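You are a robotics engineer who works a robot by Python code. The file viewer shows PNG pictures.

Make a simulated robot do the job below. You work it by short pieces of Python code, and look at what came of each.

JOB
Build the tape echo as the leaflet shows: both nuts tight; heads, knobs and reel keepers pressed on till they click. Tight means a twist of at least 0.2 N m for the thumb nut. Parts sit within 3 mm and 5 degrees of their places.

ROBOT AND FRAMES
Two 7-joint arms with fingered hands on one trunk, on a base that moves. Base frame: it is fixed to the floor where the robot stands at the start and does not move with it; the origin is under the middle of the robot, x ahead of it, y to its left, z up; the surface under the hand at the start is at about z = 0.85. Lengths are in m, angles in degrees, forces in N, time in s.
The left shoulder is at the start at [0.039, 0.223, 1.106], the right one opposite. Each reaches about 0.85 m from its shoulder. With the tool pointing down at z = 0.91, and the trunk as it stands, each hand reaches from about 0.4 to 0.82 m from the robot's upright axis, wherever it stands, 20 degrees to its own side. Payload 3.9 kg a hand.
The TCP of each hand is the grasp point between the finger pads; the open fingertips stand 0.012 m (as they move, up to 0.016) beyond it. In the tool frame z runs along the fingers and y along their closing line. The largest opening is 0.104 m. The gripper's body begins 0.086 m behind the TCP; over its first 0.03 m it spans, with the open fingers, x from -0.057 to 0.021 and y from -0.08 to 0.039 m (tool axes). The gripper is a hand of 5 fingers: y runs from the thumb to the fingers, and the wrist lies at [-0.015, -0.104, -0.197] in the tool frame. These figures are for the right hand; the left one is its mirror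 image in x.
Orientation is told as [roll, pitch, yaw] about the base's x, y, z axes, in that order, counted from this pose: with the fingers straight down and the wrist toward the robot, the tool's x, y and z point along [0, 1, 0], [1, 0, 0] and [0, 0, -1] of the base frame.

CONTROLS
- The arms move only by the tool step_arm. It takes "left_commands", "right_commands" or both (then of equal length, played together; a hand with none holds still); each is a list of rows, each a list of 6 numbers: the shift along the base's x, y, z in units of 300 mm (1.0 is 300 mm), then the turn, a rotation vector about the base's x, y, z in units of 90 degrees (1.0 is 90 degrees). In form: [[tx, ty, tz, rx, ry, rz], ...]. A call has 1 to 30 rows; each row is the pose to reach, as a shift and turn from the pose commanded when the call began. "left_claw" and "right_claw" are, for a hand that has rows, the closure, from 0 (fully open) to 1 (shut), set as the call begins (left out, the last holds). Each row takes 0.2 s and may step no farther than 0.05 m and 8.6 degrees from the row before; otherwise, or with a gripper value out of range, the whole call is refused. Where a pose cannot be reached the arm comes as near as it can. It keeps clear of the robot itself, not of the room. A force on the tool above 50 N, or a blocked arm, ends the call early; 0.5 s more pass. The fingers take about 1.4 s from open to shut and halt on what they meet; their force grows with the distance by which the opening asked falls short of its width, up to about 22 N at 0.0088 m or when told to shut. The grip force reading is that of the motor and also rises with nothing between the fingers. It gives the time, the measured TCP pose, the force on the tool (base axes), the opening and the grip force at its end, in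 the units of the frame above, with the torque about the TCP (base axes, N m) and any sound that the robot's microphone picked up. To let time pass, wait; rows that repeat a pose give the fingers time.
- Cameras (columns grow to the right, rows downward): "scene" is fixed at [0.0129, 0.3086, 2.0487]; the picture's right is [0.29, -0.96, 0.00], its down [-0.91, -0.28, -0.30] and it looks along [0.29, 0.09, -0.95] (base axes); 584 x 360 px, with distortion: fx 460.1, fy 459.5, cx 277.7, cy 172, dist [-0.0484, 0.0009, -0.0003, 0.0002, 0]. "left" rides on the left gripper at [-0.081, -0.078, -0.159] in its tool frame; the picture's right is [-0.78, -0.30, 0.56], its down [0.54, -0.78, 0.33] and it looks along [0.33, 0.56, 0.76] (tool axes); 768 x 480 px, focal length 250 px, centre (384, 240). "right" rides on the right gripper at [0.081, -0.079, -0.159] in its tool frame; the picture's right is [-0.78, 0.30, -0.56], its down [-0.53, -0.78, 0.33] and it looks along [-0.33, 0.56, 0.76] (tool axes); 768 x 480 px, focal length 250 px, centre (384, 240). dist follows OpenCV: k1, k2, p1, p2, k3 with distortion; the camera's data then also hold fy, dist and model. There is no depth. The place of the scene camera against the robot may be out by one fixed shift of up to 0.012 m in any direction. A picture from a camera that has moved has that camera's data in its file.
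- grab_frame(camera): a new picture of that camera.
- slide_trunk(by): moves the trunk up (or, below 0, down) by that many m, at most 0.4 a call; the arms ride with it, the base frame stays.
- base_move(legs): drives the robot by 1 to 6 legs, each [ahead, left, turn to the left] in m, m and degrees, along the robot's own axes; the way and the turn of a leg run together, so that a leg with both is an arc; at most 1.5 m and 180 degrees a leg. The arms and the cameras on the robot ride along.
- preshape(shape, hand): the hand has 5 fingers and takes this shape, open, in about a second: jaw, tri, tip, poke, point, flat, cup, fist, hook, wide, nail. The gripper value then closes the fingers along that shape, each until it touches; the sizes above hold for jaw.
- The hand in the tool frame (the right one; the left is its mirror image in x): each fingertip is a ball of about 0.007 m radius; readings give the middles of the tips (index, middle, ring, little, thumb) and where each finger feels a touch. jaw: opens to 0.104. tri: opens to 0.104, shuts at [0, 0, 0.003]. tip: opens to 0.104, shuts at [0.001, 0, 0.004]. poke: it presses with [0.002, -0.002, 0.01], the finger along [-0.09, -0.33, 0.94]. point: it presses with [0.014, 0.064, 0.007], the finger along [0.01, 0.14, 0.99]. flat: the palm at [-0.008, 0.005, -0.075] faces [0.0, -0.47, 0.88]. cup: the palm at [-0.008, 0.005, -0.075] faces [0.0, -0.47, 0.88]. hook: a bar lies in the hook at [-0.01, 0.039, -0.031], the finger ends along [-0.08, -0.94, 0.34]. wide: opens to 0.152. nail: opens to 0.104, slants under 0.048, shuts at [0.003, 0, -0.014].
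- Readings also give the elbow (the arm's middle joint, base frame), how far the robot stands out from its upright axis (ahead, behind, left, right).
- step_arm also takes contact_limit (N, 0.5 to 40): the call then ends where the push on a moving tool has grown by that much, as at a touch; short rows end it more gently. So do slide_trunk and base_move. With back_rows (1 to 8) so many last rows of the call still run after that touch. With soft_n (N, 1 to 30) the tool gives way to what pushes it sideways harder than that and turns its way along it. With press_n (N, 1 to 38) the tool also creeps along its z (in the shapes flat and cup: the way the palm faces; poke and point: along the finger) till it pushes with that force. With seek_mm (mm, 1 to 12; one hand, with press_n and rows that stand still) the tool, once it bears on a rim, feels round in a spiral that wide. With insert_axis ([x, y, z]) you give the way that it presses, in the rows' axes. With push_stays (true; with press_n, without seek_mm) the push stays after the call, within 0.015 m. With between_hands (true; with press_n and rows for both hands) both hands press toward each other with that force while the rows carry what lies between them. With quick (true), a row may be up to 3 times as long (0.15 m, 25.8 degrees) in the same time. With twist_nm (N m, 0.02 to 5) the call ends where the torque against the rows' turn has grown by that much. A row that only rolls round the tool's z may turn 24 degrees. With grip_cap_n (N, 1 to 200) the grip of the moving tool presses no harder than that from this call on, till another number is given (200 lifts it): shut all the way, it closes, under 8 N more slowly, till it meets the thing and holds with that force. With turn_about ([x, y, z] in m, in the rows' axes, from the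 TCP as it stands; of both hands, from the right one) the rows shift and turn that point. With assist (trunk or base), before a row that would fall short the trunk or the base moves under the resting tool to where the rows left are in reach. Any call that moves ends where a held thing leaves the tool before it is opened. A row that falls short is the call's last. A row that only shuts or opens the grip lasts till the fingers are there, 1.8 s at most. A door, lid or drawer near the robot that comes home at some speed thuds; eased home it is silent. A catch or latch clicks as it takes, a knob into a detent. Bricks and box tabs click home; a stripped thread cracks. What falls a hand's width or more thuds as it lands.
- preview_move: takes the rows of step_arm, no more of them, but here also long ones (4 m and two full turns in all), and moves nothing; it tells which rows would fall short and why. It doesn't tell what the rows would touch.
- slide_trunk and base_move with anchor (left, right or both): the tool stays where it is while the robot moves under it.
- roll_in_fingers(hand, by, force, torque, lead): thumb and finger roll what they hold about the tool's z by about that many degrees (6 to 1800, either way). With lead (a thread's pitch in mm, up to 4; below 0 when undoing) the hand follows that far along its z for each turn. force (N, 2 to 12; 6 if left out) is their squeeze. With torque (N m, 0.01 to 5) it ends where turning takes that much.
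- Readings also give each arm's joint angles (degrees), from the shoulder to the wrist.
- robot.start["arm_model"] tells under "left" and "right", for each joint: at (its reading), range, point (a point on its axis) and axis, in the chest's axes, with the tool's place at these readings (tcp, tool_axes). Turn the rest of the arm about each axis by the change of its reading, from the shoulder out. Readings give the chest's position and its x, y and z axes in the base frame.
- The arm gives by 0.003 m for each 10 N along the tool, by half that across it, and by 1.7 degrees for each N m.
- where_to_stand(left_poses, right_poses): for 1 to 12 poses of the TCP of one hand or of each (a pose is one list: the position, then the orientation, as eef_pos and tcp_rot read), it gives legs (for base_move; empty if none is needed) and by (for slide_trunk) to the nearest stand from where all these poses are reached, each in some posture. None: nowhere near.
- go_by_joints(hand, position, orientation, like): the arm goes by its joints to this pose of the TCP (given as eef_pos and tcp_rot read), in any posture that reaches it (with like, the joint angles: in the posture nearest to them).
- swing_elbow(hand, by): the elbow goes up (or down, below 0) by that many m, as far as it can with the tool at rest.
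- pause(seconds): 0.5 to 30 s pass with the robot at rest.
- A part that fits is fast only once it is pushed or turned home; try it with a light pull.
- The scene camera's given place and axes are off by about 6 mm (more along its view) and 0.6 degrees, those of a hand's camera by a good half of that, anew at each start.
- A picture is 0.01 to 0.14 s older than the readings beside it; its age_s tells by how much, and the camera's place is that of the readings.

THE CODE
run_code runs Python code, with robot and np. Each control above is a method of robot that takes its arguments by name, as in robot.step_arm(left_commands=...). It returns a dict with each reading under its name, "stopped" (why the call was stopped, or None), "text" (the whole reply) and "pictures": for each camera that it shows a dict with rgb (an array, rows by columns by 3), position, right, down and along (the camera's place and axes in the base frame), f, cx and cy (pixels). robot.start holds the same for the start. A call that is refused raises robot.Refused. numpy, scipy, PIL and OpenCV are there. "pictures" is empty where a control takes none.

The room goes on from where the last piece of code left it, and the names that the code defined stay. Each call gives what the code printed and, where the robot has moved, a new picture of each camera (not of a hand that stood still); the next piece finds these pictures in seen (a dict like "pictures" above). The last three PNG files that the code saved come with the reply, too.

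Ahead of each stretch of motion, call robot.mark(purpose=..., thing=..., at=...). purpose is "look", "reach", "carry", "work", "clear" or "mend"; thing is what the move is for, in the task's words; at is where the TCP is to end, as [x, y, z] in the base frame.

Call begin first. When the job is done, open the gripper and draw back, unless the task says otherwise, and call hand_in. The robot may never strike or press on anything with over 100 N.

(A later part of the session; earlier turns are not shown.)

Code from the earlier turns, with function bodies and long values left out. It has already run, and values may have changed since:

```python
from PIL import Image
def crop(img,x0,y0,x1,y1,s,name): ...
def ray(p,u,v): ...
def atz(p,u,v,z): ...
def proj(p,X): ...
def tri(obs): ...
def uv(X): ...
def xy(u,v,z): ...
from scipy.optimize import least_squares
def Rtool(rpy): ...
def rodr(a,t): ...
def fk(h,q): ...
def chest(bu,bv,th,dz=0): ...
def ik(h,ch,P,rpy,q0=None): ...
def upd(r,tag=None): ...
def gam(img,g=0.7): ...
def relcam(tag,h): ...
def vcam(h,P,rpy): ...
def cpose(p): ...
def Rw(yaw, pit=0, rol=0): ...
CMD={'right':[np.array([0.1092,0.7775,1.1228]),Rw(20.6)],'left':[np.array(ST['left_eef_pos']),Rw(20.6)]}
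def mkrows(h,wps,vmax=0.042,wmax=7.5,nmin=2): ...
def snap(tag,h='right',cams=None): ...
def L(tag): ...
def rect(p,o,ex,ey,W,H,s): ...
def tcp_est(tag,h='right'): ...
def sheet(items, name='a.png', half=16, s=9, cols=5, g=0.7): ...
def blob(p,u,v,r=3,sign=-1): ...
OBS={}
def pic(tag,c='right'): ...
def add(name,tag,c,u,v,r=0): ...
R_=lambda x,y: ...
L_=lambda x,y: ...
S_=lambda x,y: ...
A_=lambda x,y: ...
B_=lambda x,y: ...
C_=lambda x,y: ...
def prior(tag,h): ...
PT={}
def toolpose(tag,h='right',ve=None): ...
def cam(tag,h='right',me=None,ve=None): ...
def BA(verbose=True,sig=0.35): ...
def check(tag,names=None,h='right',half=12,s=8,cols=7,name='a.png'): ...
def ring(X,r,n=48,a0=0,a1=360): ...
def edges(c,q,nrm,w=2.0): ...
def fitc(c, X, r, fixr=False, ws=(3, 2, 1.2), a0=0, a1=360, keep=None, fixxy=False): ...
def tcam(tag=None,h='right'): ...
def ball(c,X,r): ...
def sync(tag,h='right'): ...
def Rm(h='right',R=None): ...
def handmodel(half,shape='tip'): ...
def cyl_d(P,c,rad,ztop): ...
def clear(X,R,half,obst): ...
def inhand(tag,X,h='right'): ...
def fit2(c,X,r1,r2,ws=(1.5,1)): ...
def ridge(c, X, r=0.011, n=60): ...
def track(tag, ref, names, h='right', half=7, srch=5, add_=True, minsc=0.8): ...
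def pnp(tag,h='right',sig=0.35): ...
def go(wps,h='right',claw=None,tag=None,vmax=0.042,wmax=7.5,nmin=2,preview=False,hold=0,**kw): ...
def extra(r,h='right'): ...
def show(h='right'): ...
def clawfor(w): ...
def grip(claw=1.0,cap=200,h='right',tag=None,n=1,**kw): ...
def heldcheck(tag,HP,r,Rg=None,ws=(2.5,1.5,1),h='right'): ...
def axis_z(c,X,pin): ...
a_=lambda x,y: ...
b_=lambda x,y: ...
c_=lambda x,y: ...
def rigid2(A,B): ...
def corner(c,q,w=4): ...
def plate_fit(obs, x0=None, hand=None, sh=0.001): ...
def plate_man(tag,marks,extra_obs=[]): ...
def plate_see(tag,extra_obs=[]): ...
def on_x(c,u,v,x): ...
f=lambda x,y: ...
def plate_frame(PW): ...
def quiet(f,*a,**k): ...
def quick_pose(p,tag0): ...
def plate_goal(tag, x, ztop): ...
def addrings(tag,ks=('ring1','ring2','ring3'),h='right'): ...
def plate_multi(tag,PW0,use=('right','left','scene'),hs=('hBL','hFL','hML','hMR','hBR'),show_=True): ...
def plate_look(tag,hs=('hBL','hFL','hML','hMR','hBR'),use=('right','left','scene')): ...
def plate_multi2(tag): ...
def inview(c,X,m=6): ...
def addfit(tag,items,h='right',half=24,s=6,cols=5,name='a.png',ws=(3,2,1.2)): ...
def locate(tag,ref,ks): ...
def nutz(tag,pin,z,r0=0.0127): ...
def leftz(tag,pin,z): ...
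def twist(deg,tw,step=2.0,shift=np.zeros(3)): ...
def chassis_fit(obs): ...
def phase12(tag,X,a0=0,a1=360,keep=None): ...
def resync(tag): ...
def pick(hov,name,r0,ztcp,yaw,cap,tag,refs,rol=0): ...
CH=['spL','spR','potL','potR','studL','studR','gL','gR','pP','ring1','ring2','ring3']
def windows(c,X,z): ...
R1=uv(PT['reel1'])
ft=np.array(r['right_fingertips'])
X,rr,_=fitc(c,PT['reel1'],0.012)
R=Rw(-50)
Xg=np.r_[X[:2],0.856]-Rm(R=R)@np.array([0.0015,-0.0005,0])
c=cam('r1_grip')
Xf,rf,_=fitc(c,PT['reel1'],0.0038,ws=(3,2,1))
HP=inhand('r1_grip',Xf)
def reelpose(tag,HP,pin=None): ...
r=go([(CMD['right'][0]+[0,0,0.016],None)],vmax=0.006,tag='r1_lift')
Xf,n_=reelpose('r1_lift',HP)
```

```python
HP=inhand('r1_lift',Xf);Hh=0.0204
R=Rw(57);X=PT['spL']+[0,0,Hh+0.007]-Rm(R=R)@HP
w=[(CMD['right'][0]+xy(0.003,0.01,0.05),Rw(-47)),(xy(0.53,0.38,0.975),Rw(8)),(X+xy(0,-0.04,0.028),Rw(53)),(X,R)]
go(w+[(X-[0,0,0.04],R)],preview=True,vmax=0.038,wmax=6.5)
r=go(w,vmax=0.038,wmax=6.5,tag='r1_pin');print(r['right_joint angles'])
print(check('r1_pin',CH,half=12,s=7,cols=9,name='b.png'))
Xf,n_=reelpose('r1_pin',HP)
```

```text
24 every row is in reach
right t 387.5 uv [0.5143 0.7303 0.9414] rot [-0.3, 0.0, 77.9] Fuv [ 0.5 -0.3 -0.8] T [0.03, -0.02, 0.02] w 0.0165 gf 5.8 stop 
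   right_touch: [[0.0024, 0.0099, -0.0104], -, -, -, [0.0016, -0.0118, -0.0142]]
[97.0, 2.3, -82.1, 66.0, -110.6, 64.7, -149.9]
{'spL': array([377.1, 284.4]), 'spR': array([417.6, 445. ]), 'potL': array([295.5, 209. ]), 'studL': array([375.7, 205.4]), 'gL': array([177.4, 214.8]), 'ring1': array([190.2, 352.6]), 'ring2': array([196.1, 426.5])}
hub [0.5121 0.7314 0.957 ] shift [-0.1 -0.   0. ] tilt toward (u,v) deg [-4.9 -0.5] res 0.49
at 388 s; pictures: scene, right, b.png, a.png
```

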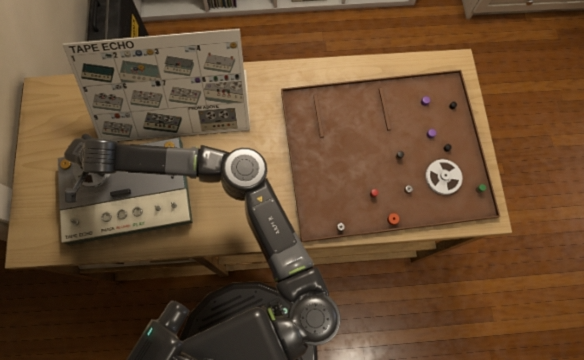

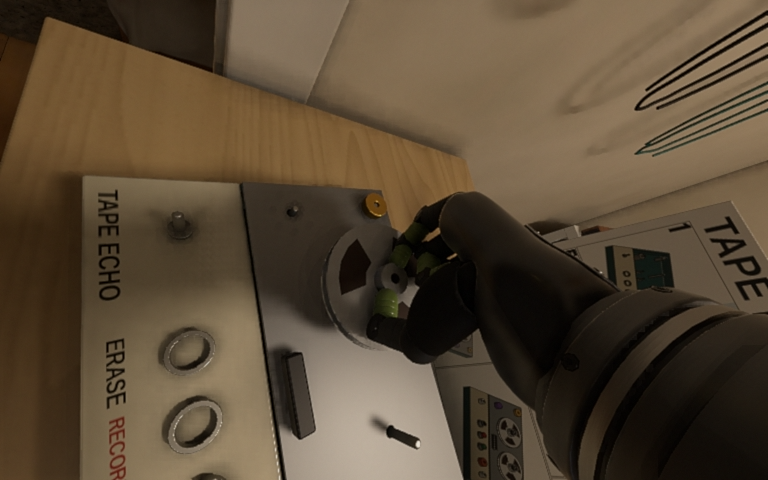

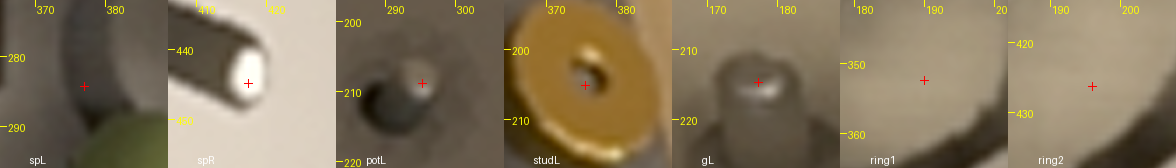

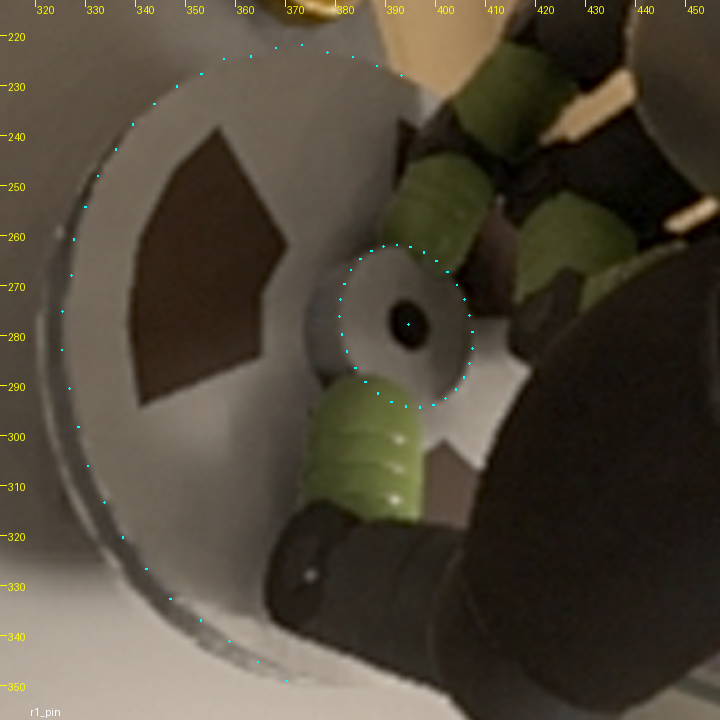

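```python
print({k:np.round(uv(v),4).tolist() for k,v in PT.items()})
print(CH)
```

```text
{'hBL': [0.6915, 0.1783, 0.865], 'hFL': [0.6096, 0.1715, 0.865], 'hML': [0.6595, 0.0962, 0.8649], 'hMR': [0.6647, -0.0194, 0.865], 'hBR': [0.7045, -0.0978, 0.865], 'hFR': [0.622, -0.0986, 0.865], 'nut1': [0.5099, 0.1744, 0.8681], 'yellow': [0.4239, 0.1602, 0.867], 'reel1': [0.4953, 0.029, 0.8744], 'reel2': [0.447, -0.1877, 0.8744], 'white': [0.4686, -0.07, 0.8698], 'orange': [0.341, -0.0317, 0.8723], 'blue': [0.3457, -0.1403, 0.8659], 'nut2': [0.6038, -0.2546, 0.8681], 'guide1': [0.3302, 0.1081, 0.8707], 'guide2': [0.4178, -0.0845, 0.8702], 'cFL': [0.3366, 0.8198, 0.8935], 'cFR': [0.3708, 0.493, 0.8936], 'cBL': [0.5638, 0.844, 0.8938], 'cPL': [0.4211, 0.8292, 0.8936], 'cPR': [0.4544, 0.5022, 0.8935], 'studL': [0.54, 0.8146, 0.9123], 'potL': [0.4591, 0.8029, 0.9099], 'spL': [0.513, 0.7316, 0.9315], 'spR': [0.525, 0.6161, 0.9314], 'pin1': [0.4683, 0.7403, 0.8893], 'pin2': [0.4715, 0.7095, 0.8893], 'pin3': [0.4992, 0.6716, 0.8893], 'gL': [0.3848, 0.7853, 0.9226], 'ring1': [0.3932, 0.7059, 0.9005], 'ring2': [0.3973, 0.6661, 0.9004], 'ring3': [0.4015, 0.6262, 0.9003], 'pP': [0.4068, 0.5736, 0.9223], 'potR': [0.4873, 0.5348, 0.9099], 'studR': [0.5693, 0.5407, 0.9123], 'red': [0.4128, 0.011, 0.8799], 'black': [0.5132, -0.0747, 0.8798], 'knob1': [0.6727, -0.1748, 0.8709], 'knob2': [0.5725, -0.1742, 0.8709], 'keep1': [0.6538, -0.2512, 0.8701], 'keep2': [0.5277, -0.2113, 0.8701], 'green': [0.4046, -0.2788, 0.8798], 'gR': [0.4115, 0.5322, 0.9226]}
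['spL', 'spR', 'potL', 'potR', 'studL', 'studR', 'gL', 'gR', 'pP', 'ring1', 'ring2', 'ring3']
at 388 s; pictures: none, as the robot has not moved
```

```python
t='r1_pin'
add('spR',t,'right',417.5,444.0);add('potL',t,'right',295.0,208.0);add('studL',t,'right',375.6,204.6);add('gL',t,'right',177.6,213.6)
addrings(t,('ring1','ring2'))
pnp(t)
Xf,n_=reelpose(t,HP)
print('to spindle',(uv(PT['spL']-Xf)*1000).round(1))
print(check(t,CH,name='b.png'))
Image.fromarray(gam(pic(t,'right')['rgb'],0.7).astype(np.uint8)).resize((1536,960),Image.LANCZOS).save('c.png')
```

```text
pnp [-0.  -0.6 -0.2] [-0.   -0.02 -0.03] {'studL': [0.0, 0.1], 'potL': [0.4, 0.3], 'spR': [0.1, 0.0], 'gL': [-0.3, 0.2], 'ring1': [0.0, -0.2], 'ring2': [-0.2, -0.2]}
hub [0.512  0.7308 0.9568] shift [-0.1 -0.   0. ] tilt toward (u,v) deg [-5.  -0.5] res 0.49
to spindle [  0.9   0.8 -25.3]
{'spL': array([377.1, 283.6]), 'spR': array([417.6, 444. ]), 'potL': array([295.4, 208.3]), 'studL': array([375.6, 204.7]), 'gL': array([177.3, 213.8]), 'ring1': array([190.2, 351.7]), 'ring2': array([196.2, 425.5])}
at 388 s; pictures: a.png, b.png, c.png
```

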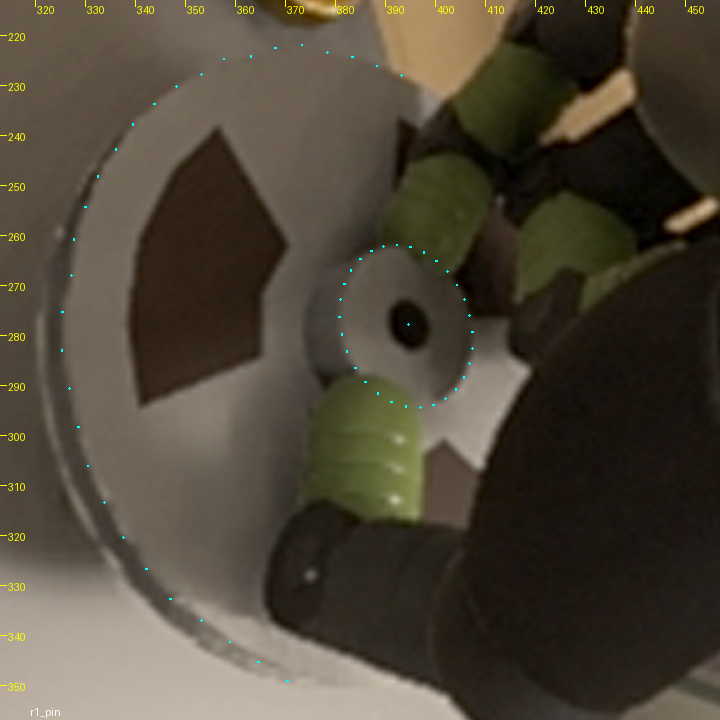

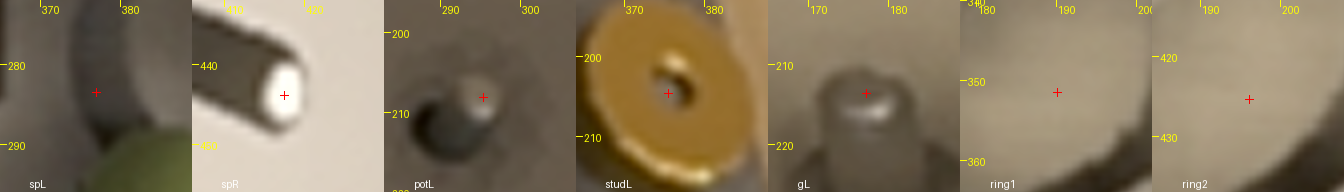

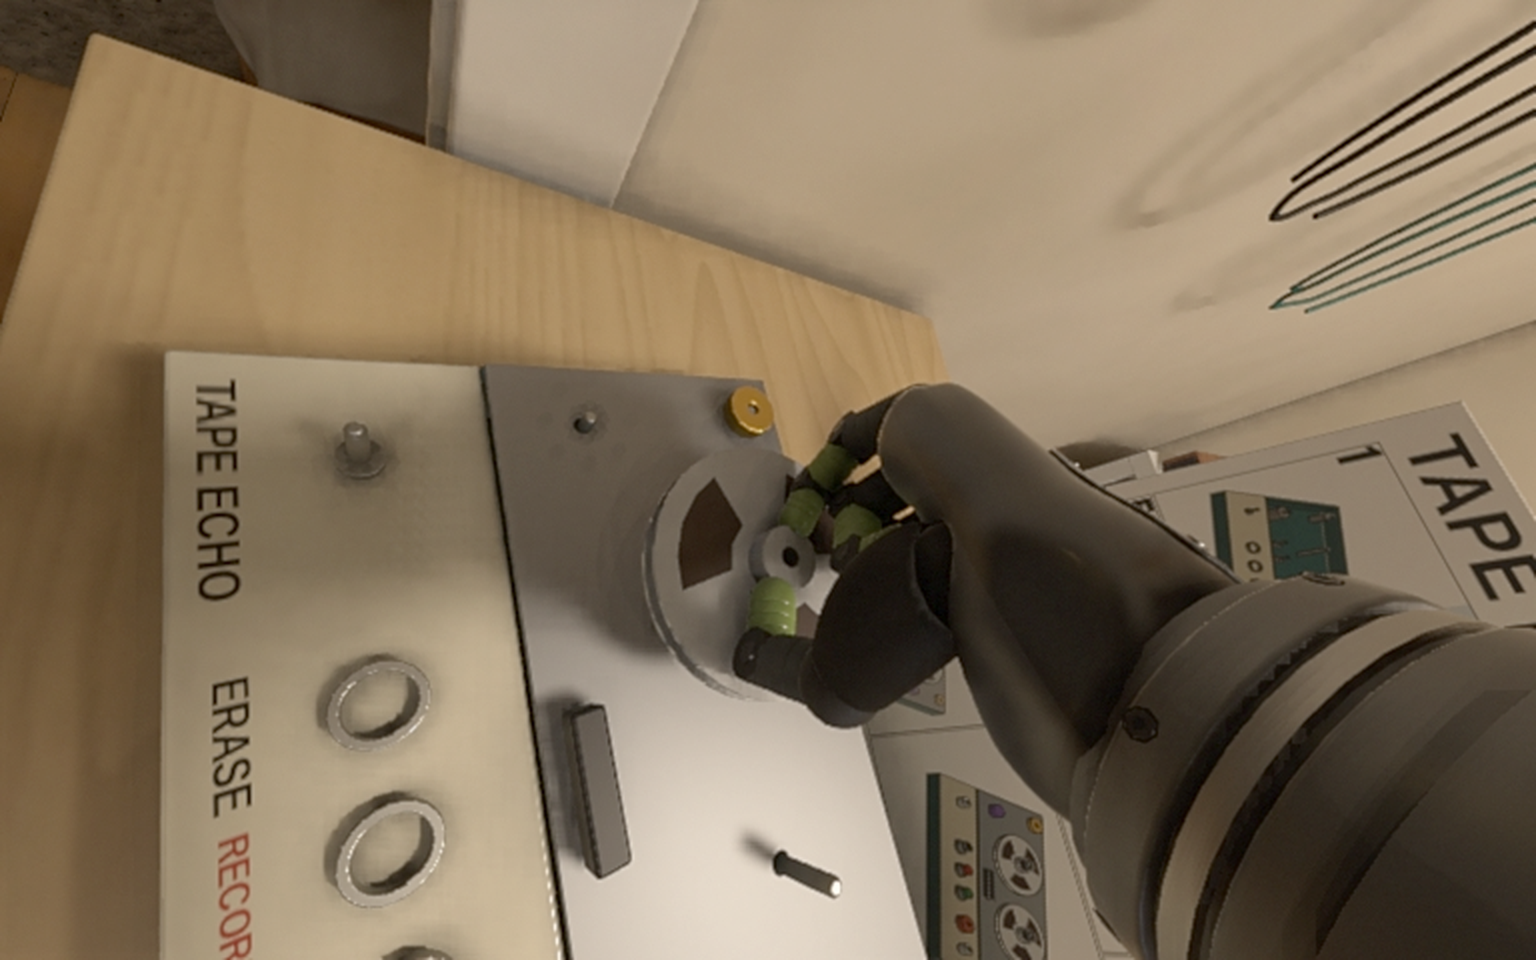

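```python
sync(t);P=CMD['right'][0].copy();d=PT['spL']-Xf;d[2]=0
robot.mark(purpose='carry',thing='left reel onto its spindle',at=(P+d-[0,0,0.0375]).tolist())
r=go([(P+d-[0,0,0.003],None),(P+d-[0,0,0.016],None)],vmax=0.004,contact_limit=3,tag='r1_in')
locate('r1_in','r1_pin',['spR','potL','studL','gL','ring1','ring2'])
Xf,n_=reelpose('r1_in',HP);print('to spindle',(uv(PT['spL']-Xf)*1000).round(1))
```

```text
sync [-1.  -0.7 -2.1] rot err [-0.07 -0.21 -0.11]
!! off by [ 2.2  0.4 11.8]
right t 389.1 uv [0.5175 0.7314 0.9374] rot [-0.2, 0.1, 77.9] Fuv [ 0.6  0.5 -0.2] T [0.06, 0.0, 0.0] w 0.0165 gf 6.0 stop stopped in row 5 (right hand): the force on the tool changed by as much as was asked; the 
   right_touch: [[0.0007, 0.0096, -0.0102], -, -, -, [0.0025, -0.0115, -0.0142]]
{'spR': ([-0.25, -1.25], 0.99), 'potL': ([-0.25, -0.75], 0.95), 'studL': ([0.0, -0.5], 0.96), 'gL': ([0.25, -1.0], 0.96), 'ring1': ([0.25, -1.25], 0.98), 'ring2': ([0.5, -1.75], 0.99)}
pnp [-0.1 -0.7  0.1] [-0.01 -0.01 -0.02] {'studL': [-0.1, 0.0], 'potL': [0.7, 0.3], 'spR': [0.2, -0.1], 'gL': [-0.3, 0.2], 'ring1': [0.1, -0.3], 'ring2': [-0.3, -0.0]}
hub [0.5149 0.7311 0.9518] shift [-0.5 -0.3  0. ] tilt toward (u,v) deg [-0.5  0.6] res 0.26
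to spindle [ -1.9   0.5 -20.3]
at 389 s; pictures: scene, right, a.png
```

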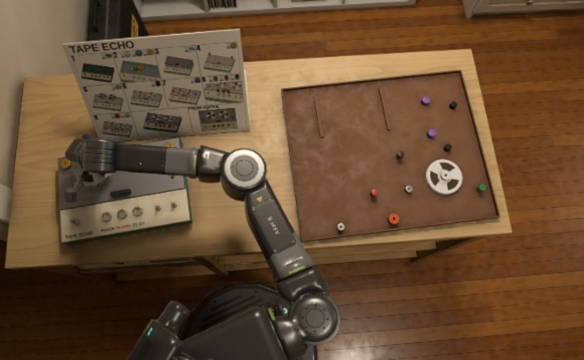

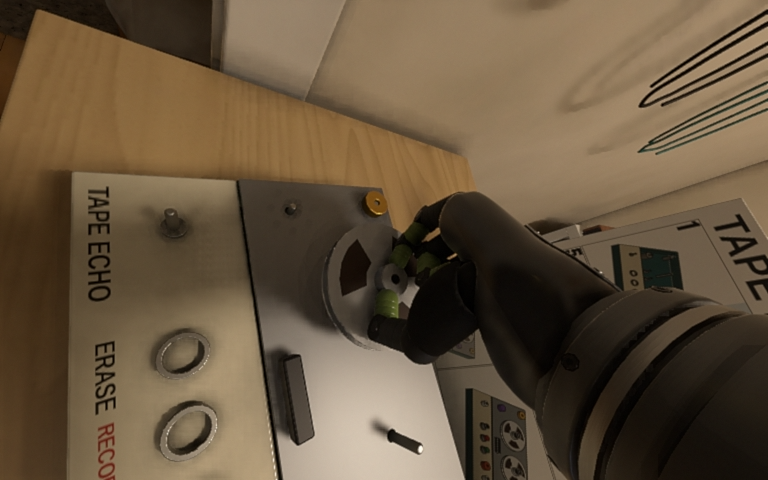

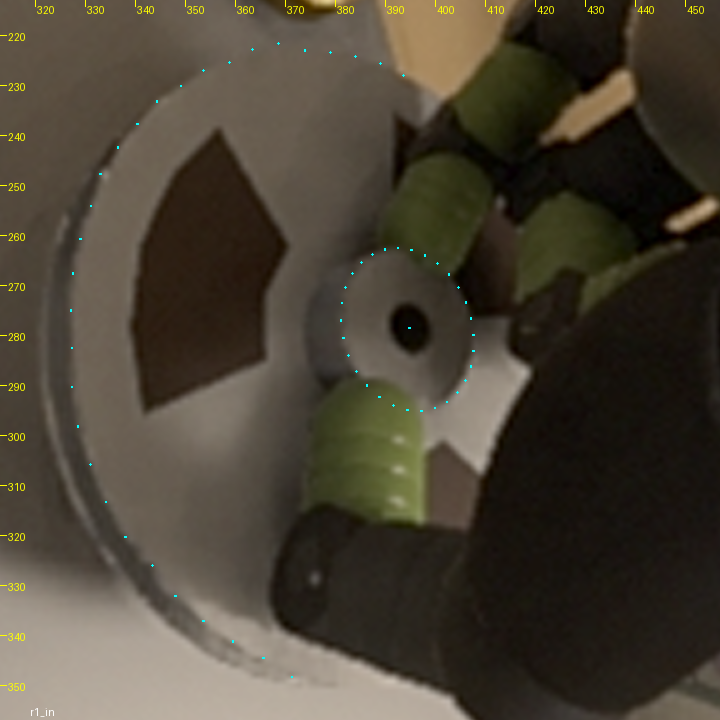

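```python
sync('r1_in');P=CMD['right'][0].copy();d=PT['spL']-Xf;d[2]=0
r=go([(P+d+[0,0,0.0005],None),(P+d+[0,0,0.0003],None),(P+d-[0,0,0.010],None)],vmax=0.003,contact_limit=3,tag='r1_in2')
locate('r1_in2','r1_pin',['spR','potL','studL','gL','ring1','ring2'])
Xf,n_=reelpose('r1_in2',HP);print('to spindle',(uv(PT['spL']-Xf)*1000).round(1))
```

```text
sync [-0.4 -0.4 -0.8] rot err [-0.11 -0.13 -0.19]
right t 390.9 uv [0.5141 0.7323 0.9268] rot [-0.2, 0.0, 77.9] Fuv [ 1.  -1.6 -0.2] T [-0.02, 0.02, 0.02] w 0.0165 gf 6.2 stop 
   right_touch: [[0.0008, 0.0098, -0.0115], -, -, -, [0.0017, -0.0111, -0.0141]]
{'spR': ([0.5, -0.25], 0.99), 'potL': ([0.25, -0.25], 0.96), 'studL': ([0.25, -0.25], 0.98), 'gL': ([0.5, 0.0], 0.95), 'ring1': ([0.5, -0.25], 0.98), 'ring2': ([0.5, -0.25], 0.98)}
pnp [-0.2 -0.1 -0.2] [ 0.   -0.01 -0.03] {'studL': [0.0, 0.2], 'potL': [0.5, 0.4], 'spR': [0.1, -0.0], 'gL': [-0.4, 0.0], 'ring1': [0.0, -0.1], 'ring2': [-0.1, -0.2]}
hub [0.512  0.7327 0.9415] shift [-0.3 -0.4  0. ] tilt toward (u,v) deg [-2.2  3. ] res 0.25
to spindle [  1.   -1.2 -10. ]
at 391 s; pictures: scene, right, a.png
```

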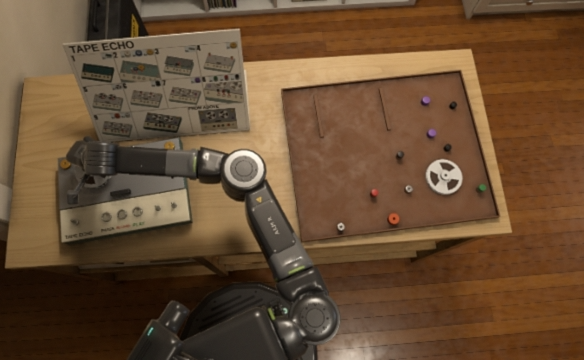

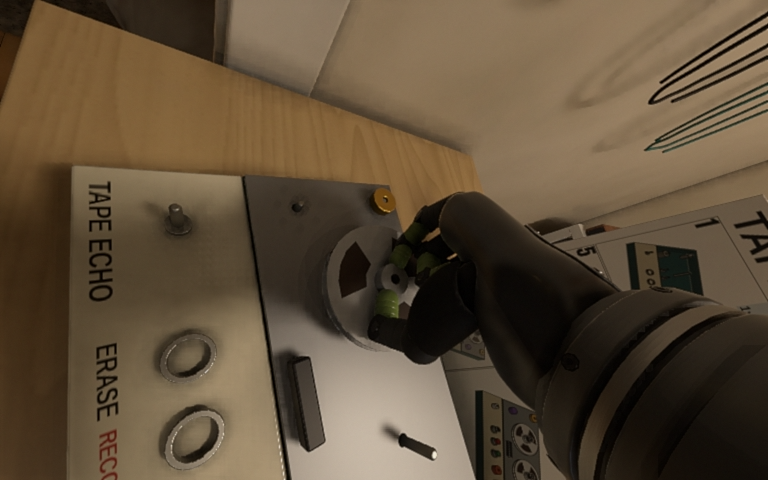

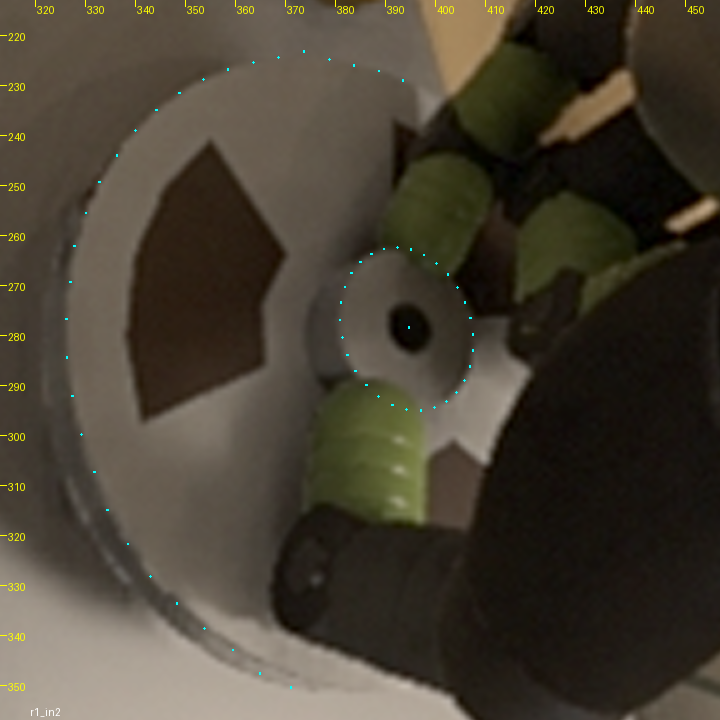

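```python
sync('r1_in2');P=CMD['right'][0].copy();d=(PT['spL']-Xf)*0.6;d[2]=0
r=go([(P+d-[0,0,0.004],None),(P+d-[0,0,0.024],None)],vmax=0.005,contact_limit=3.5,tag='r1_dn')
locate('r1_dn','r1_pin',['spR','potL','studL','gL','ring1','ring2'])
Xf,n_=reelpose('r1_dn',HP);print('to spindle',(uv(PT['spL']-Xf)*1000).round(1))
```

```text
sync [-0.9  1.1 -0.3] rot err [-0.04 -0.18 -0.2 ]
right t 392.6 uv [0.5146 0.7319 0.9046] rot [-0.3, 0.0, 77.9] Fuv [ 0.5 -0.2  1.1] T [0.04, 0.02, 0.02] w 0.0174 gf 6.1 stop 
   right_touch: [[0.0006, 0.01, -0.0118], -, -, -, [0.0018, -0.0122, -0.0131]]
{'spR': ([-0.25, -0.25], 0.99), 'potL': ([-0.75, -1.0], 0.95), 'studL': ([-0.25, -1.0], 0.96), 'gL': ([-1.5, -1.5], 0.95), 'ring1': ([-0.75, -1.25], 0.92), 'ring2': ([-1.25, -1.0], 0.98)}
pnp [ 0.4 -0.6 -0.4] [-0.01  0.   -0.01] {'studL': [0.1, 0.3], 'potL': [0.7, 0.2], 'spR': [0.2, -0.3], 'gL': [-0.1, 0.1], 'ring1': [-0.4, -0.0], 'ring2': [-0.1, -0.1]}
hub [0.5129 0.7319 0.9189] shift [-0.4  0.2  0. ] tilt toward (u,v) deg [-2.1 -0.1] res 0.41
to spindle [ 0.1 -0.3 12.6]
at 393 s; pictures: scene, right, a.png
```

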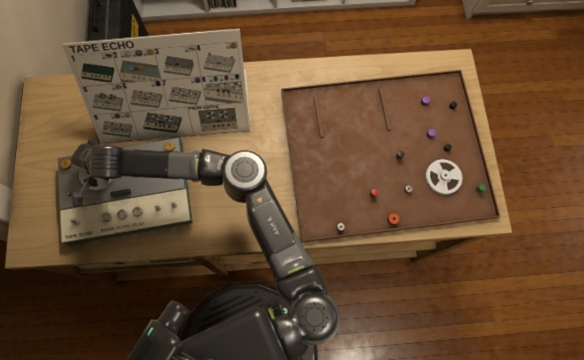

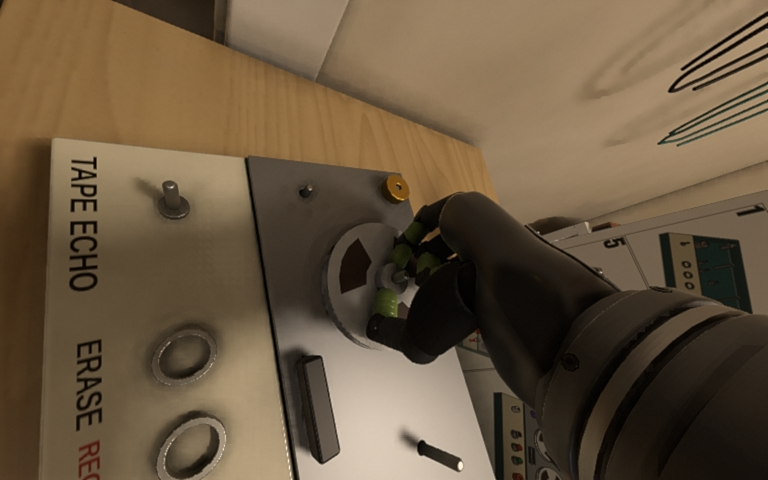

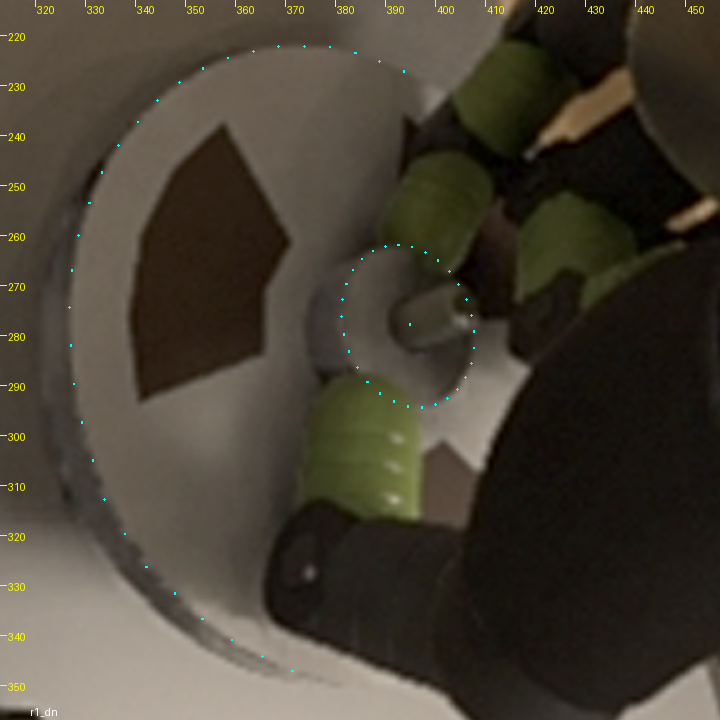

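```python
sync('r1_dn');P=CMD['right'][0].copy()
R=Rw(-45);H2=np.r_[PT['reel2'][:2],0.895]-Rm(R=R)@np.array([0.0015,-0.0005,0])
robot.mark(purpose='clear',thing='left reel',at=(P+[0,0,0.045]).tolist())
r=go([(P+[0,0,0.002],None),(P+[0,0,0.045],None)],claw=clawfor(0.034),vmax=0.012,tag='r1_up')
locate('r1_up','r1_pin',['spR','potL','studL','gL','ring1','ring2'])
c=cam('r1_up');X,rr,e=fitc(c,np.r_[PT['spL'][:2],0.9195],0.012);print(uv(X-PT['spL'])*1000,rr*2000,windows(c,X,0.9097))
sheet([('r',c,*proj(c,X),[proj(c,ring(X,0.012,30)),proj(c,ring(X-[0,0,0.0098],0.048,60)),proj(c,PT['spL'])])],'a.png',half=72,s=5)
go([(xy(0.50,0.66,0.985),Rw(48)),(xy(0.46,0.25,0.985),Rw(0)),(xy(0.447,-0.15,0.96),Rw(-42)),(H2,R)],preview=True)
```

```text
sync [-0.1 -0.6  1.4] rot err [-0.03 -0.19 -0.17]
right t 394.3 uv [0.5133 0.7317 0.9487] rot [-0.3, 0.1, 77.9] Fuv [ 0.3 -0.   0.4] T [-0.01, 0.02, -0.01] w 0.0324 gf 0.1 stop 
{'spR': ([0.25, 1.25], 0.99), 'potL': ([-0.75, -0.5], 0.98), 'studL': ([-0.5, -0.75], 0.91), 'gL': ([-2.25, -0.5], 0.97), 'ring1': ([-2.0, 1.0], 0.98), 'ring2': ([-1.75, 1.75], 0.99)}
pnp [ 0.9  0.1 -1.1] [ 0.01 -0.03 -0.07] {'studL': [0.3, 0.4], 'potL': [0.4, 0.3], 'spR': [0.1, -0.1], 'gL': [-0.2, 0.3], 'ring1': [0.1, -0.3], 'ring2': [-0.3, -0.3]}
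[ -0.4389   0.0911 -11.9907] 24.35828797950602 39.8
26 every row is in reach
at 394 s; pictures: scene, right, a.png
```

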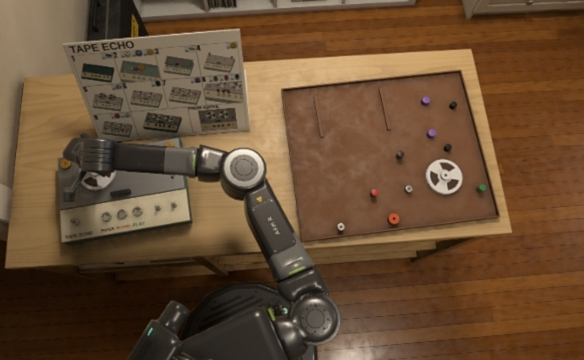

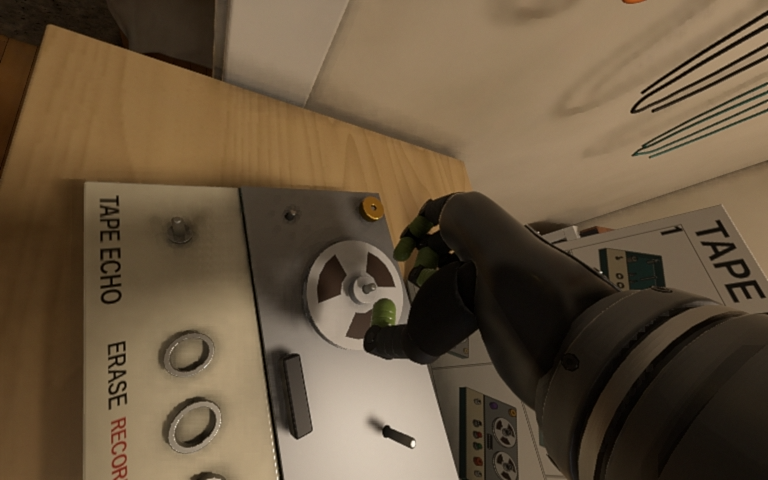

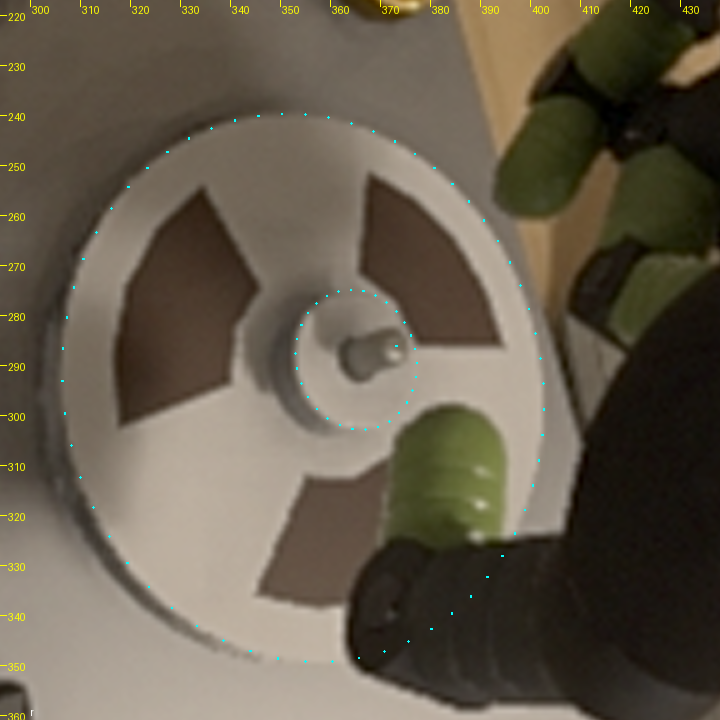

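```python
resync('r1_up')
robot.mark(purpose='reach',thing='second reel',at=H2.tolist())
r=go([(xy(0.50,0.66,0.985),Rw(48)),(xy(0.46,0.25,0.985),Rw(0)),(xy(0.447,-0.15,0.95),Rw(-42)),(H2,R)],claw=clawfor(0.036),tag='r2_hov')
TR=['red','black','green','knob1','knob2','keep1','keep2','orange','guide1','guide2']
print(check('r2_hov',TR+['reel2'],half=20,s=6,cols=6))
c=cam('r2_hov');X,rr,e=fitc(c,PT['reel2'],0.012);X2,r2,e=fitc(c,PT['reel2'],0.0038,ws=(2,1.5,1));print(uv(X-PT['reel2'])*1000,rr*2000,uv(X2-PT['reel2'])*1000,r2*2000,windows(c,X,0.8646))
sheet([('r',c,*proj(c,X),[proj(c,ring(X,0.012,30)),proj(c,ring(X-[0,0,0.0098],0.048,60)),proj(c,X2)])],'b.png',half=72,s=5)
```

```text
sync [-0.2  0.  -1.6] rot err [-0.08 -0.19 -0.16]
right t 400.6 uv [ 0.4483 -0.1873  0.8962] rot [0.1, -0.2, -23.7] Fuv [-0.1  0.1 -0.2] T [0.01, 0.01, 0.02] w 0.0339 gf 0.1 stop 
{'black': array([188. , 233.9]), 'green': array([458.6, 301.7]), 'knob1': array([283.7,  69.9]), 'knob2': array([312.8, 160.2]), 'keep1': array([355.1, 101.1]), 'keep2': array([361.9, 202.5]), 'guide2': array([243.8, 388.9]), 'reel2': array([372. , 288.5])}
[ 0.0873 -0.7018  0.    ] 24.192839082739468 [ 0.1297 -0.7227  0.    ] 7.61152484379687 94.9
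at 401 s; pictures: scene, right, left, a.png, b.png
```

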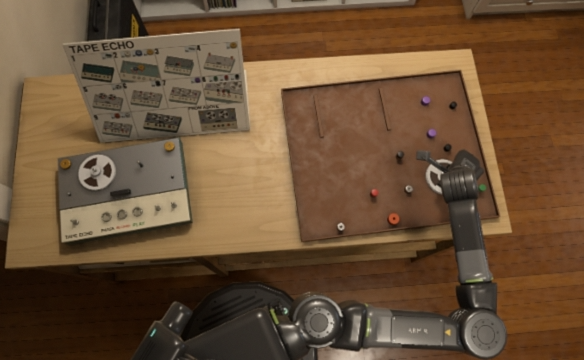

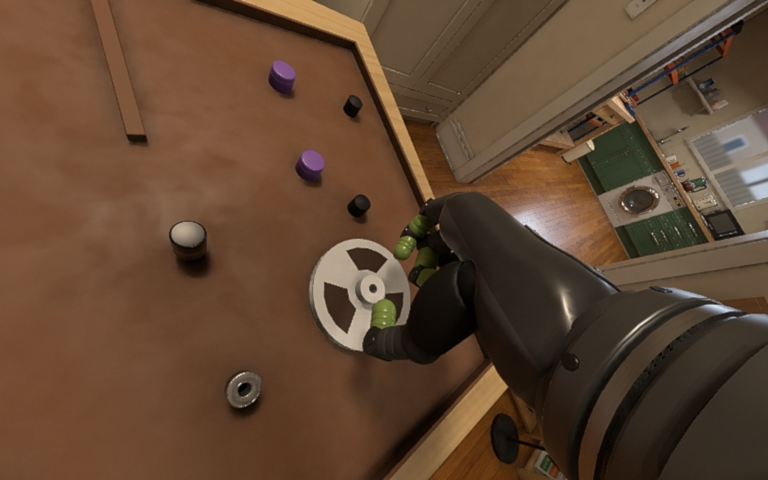

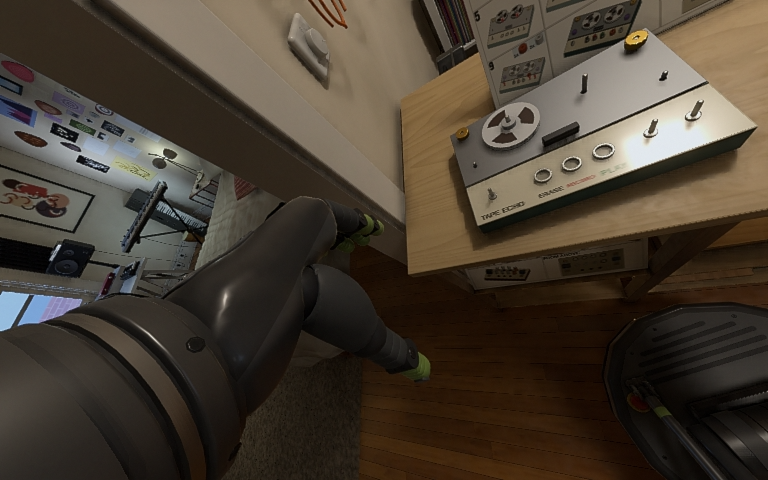

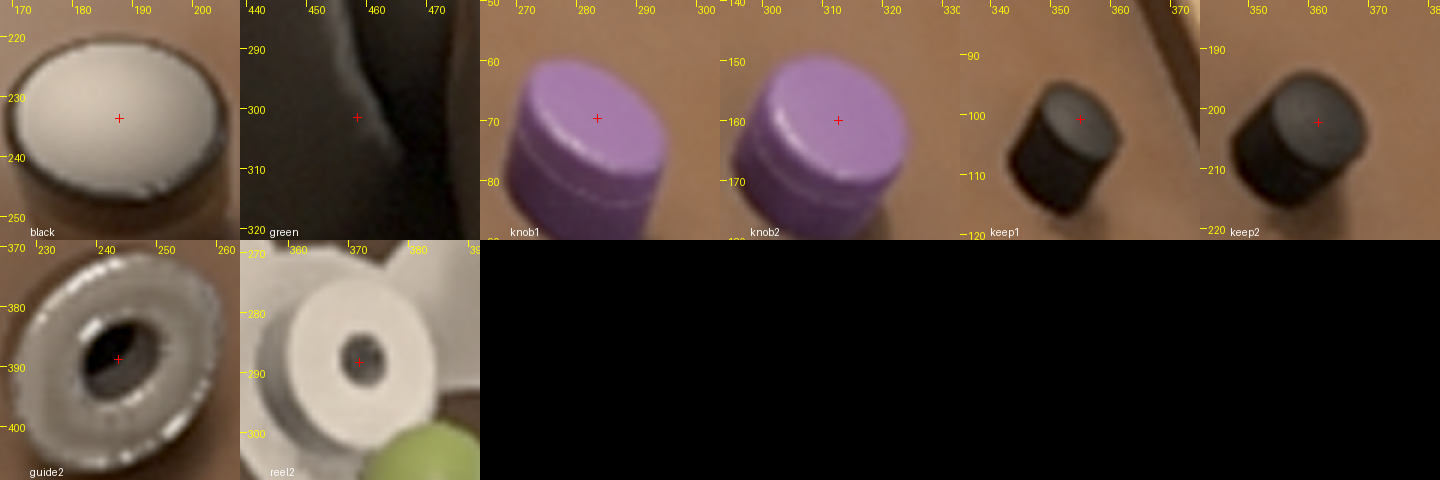

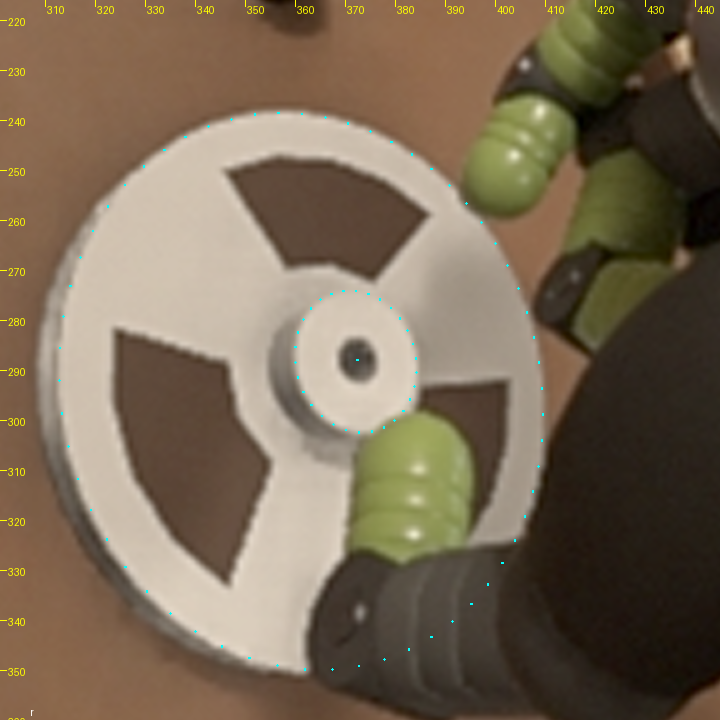

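```python
resync('r2_hov');R=Rw(-45);Xg=np.r_[X2[:2],0.856]-Rm(R=R)@np.array([0.0015,-0.0005,0])
robot.mark(purpose='reach',thing='second reel',at=Xg.tolist())
r=go([(Xg+[0,0,0.014],R),(Xg,R)],vmax=0.012,contact_limit=2.5,tag='r2_dn')
r=grip(1.0,6,n=6,press_n=2.5,tag='r2_grip')
t='r2_grip';locate(t,'r2_hov',['black','knob1','knob2','keep1','keep2','guide2']) if False else None
c=cam(t);Xf,rf,_=fitc(c,np.r_[X2[:2],0.8744],0.0038,ws=(2.5,1.5,1));HP=inhand(t,Xf);print(uv(Xf),rf*2000,HP)
Xf,n_=reelpose(t,HP)
```

```text
sync [1.4 1.2 0.4] rot err [ 0.15 -0.25  0.32]
!! off by [-1.3 -0.2  3.5]
right t 403.1 uv [ 0.4452 -0.19    0.8595] rot [0.0, 0.1, -24.2] Fuv [ 0.6 -0.   0.2] T [-0.01, -0.03, -0.05] w 0.0341 gf 0.1 stop stopped in row 6 (right hand): the force on the tool changed by as much as was asked; the 
   right_touch: [[0.0048, 0.0221, -0.0066], -, -, -, -]
right t 406.1 uv [ 0.4447 -0.1898  0.8583] rot [0.0, 0.1, -24.3] Fuv [-1.4 -0.8  1.7] T [0.02, -0.07, -0.03] w 0.0184 gf 5.8 stop 
   right_mean force: [-0.38, -0.31, 2.72]
   right_touch: [[0.0053, 0.0118, -0.0114], -, -, -, [0.0019, -0.0133, -0.0137]]
  tips [0.0029, 0.0158, -0.0142] [0.0034, -0.0184, -0.0154]
[ 0.4477 -0.1864  0.8744] 7.543942804418527 [ 0.0042 -0.0011 -0.0166]
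hub [ 0.4477 -0.1864  0.8744] shift [ 0.  0. -0.] tilt toward (u,v) deg [ 0.1 -0.1] res 0.12
at 406 s; pictures: scene, right, a.png
```

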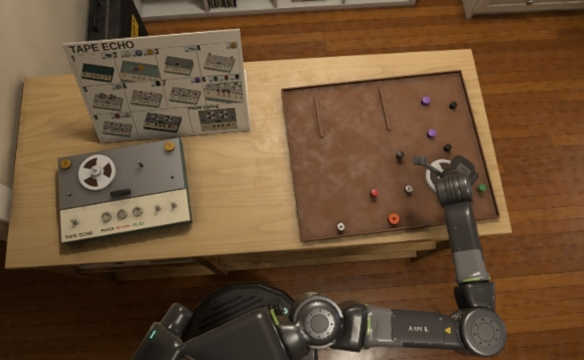

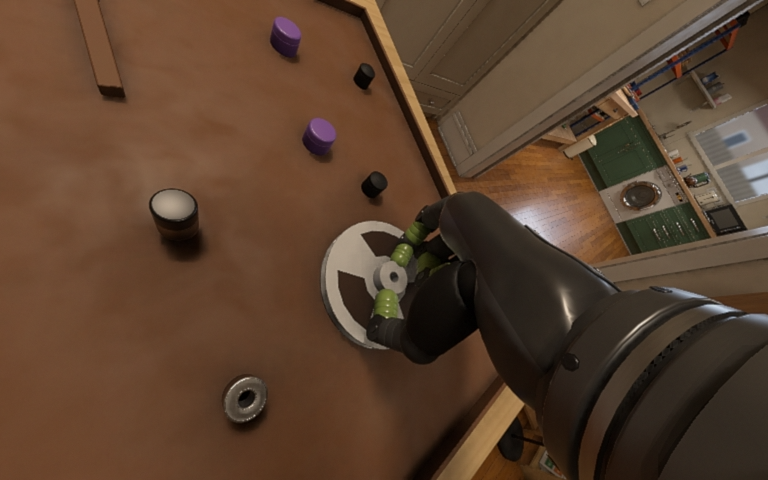

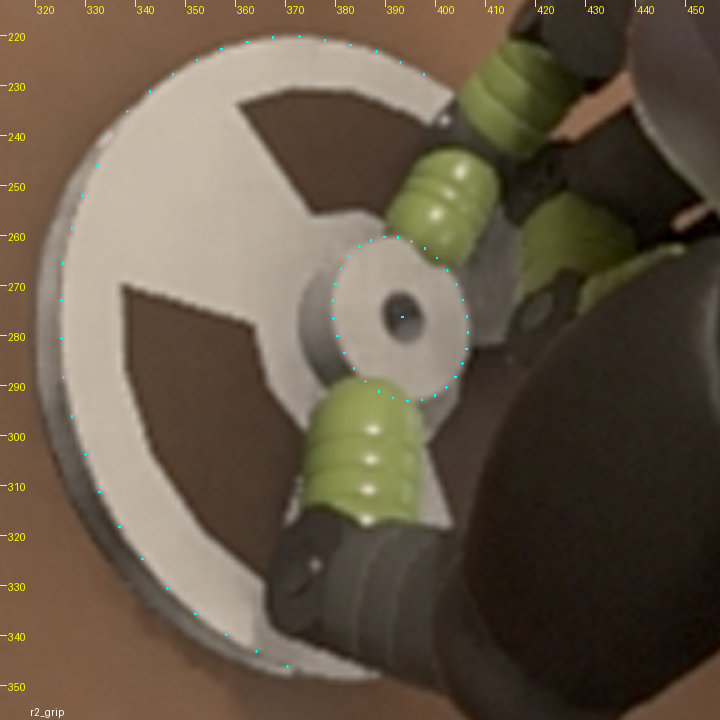

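```python
resync(t);P=CMD['right'][0].copy()
robot.mark(purpose='carry',thing='second reel to the right spindle',at=(PT['spR']+[0,0,0.012]).tolist())
r=go([(P+[0,0,0.004],None),(P+[0,0,0.035],None)],vmax=0.008,tag='r2_lift')
Xf,n_=reelpose('r2_lift',HP)
R=Rw(16);T=PT['spR']+[0,0,0.0204+0.007]-Rm(R=R)@HP
W=[(xy(0.447,-0.14,0.965),Rw(-42)),(xy(0.47,0.25,0.985),Rw(-10)),(xy(0.515,0.57,0.98),Rw(14)),(T+[0,0,0.012],R),(T,R)]
go(W,preview=True,vmax=0.035)
```

```text
sync [ 0.3 -0.1 -1.7] rot err [ 0.14  0.09 -0.26]
right t 407.9 uv [ 0.4453 -0.1901  0.8924] rot [0.0, 0.2, -24.2] Fuv [ 0.5 -0.2 -0.8] T [0.0, -0.02, 0.02] w 0.0182 gf 6.1 stop 
   right_touch: [[0.0041, 0.0117, -0.013], -, -, -, [0.0021, -0.0123, -0.0148]]
hub [ 0.4481 -0.1862  0.9078] shift [ 0.3 -0.2  0. ] tilt toward (u,v) deg [ 0.7 -0.4] res 0.18
27 every row is in reach
at 408 s; pictures: scene, right, a.png
```

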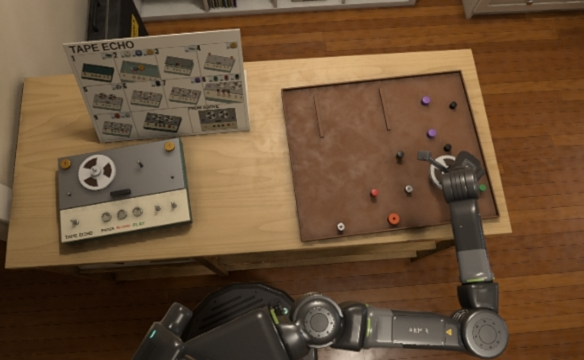

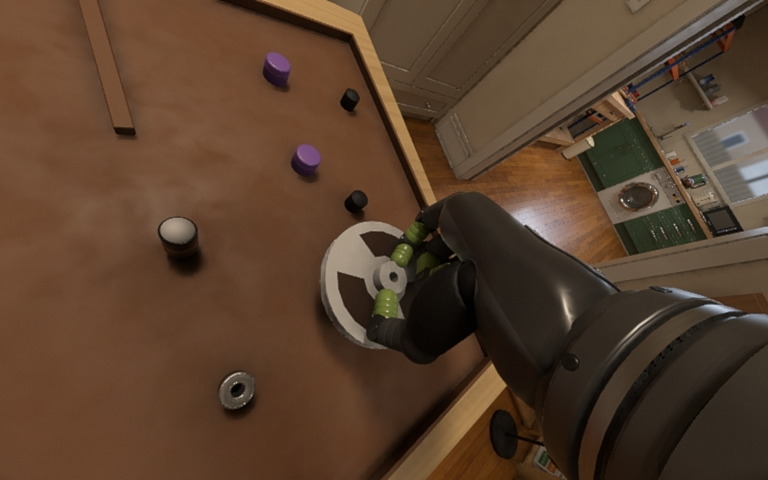

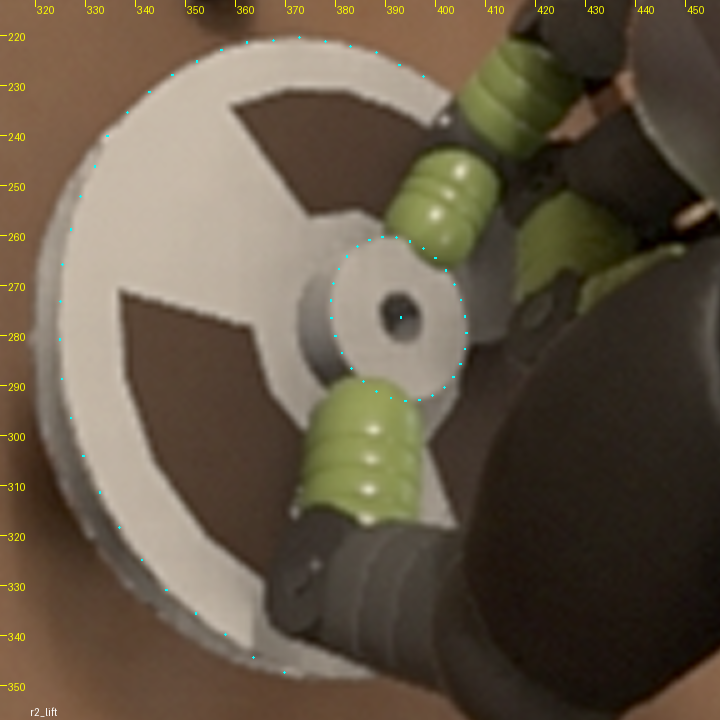

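```python
HP=inhand('r2_lift',Xf);T=PT['spR']+[0,0,0.0204+0.008]-Rm(R=R)@HP;W[-2]=(T+[0,0,0.012],R);W[-1]=(T,R)
r=go(W,vmax=0.035,tag='r2_pin');t='r2_pin'
print(check(t,CH,name='b.png'))
Xf,n_=reelpose(t,HP);print('to spindle',(uv(PT['spR']-Xf)*1000).round(1))
```

```text
right t 414.3 uv [0.5279 0.6123 0.9435] rot [-0.1, -0.2, 36.9] Fuv [ 0.3  0.1 -0.1] T [-0.01, 0.01, -0.02] w 0.0177 gf 6.1 stop 
   right_touch: [[0.0041, 0.0109, -0.0115], -, -, -, [0.0016, -0.0113, -0.0155]]
{'spL': array([253.2, 182.6]), 'spR': array([372.8, 285.2]), 'potL': array([ 80., 150.]), 'potR': array([400.9, 390.2]), 'studL': array([197.4,  96.9]), 'studR': array([435.1, 309.3]), 'ring1': array([ 89.2, 357.6]), 'ring2': array([160.5, 397.7]), 'ring3': array([223. , 432.8])}
hub [0.5251 0.6172 0.9603] shift [ 0.5 -0.1 -0. ] tilt toward (u,v) deg [-1.   1.7] res 0.23
to spindle [ -0.   -1.1 -28.9]
at 414 s; pictures: scene, right, b.png, a.png
```

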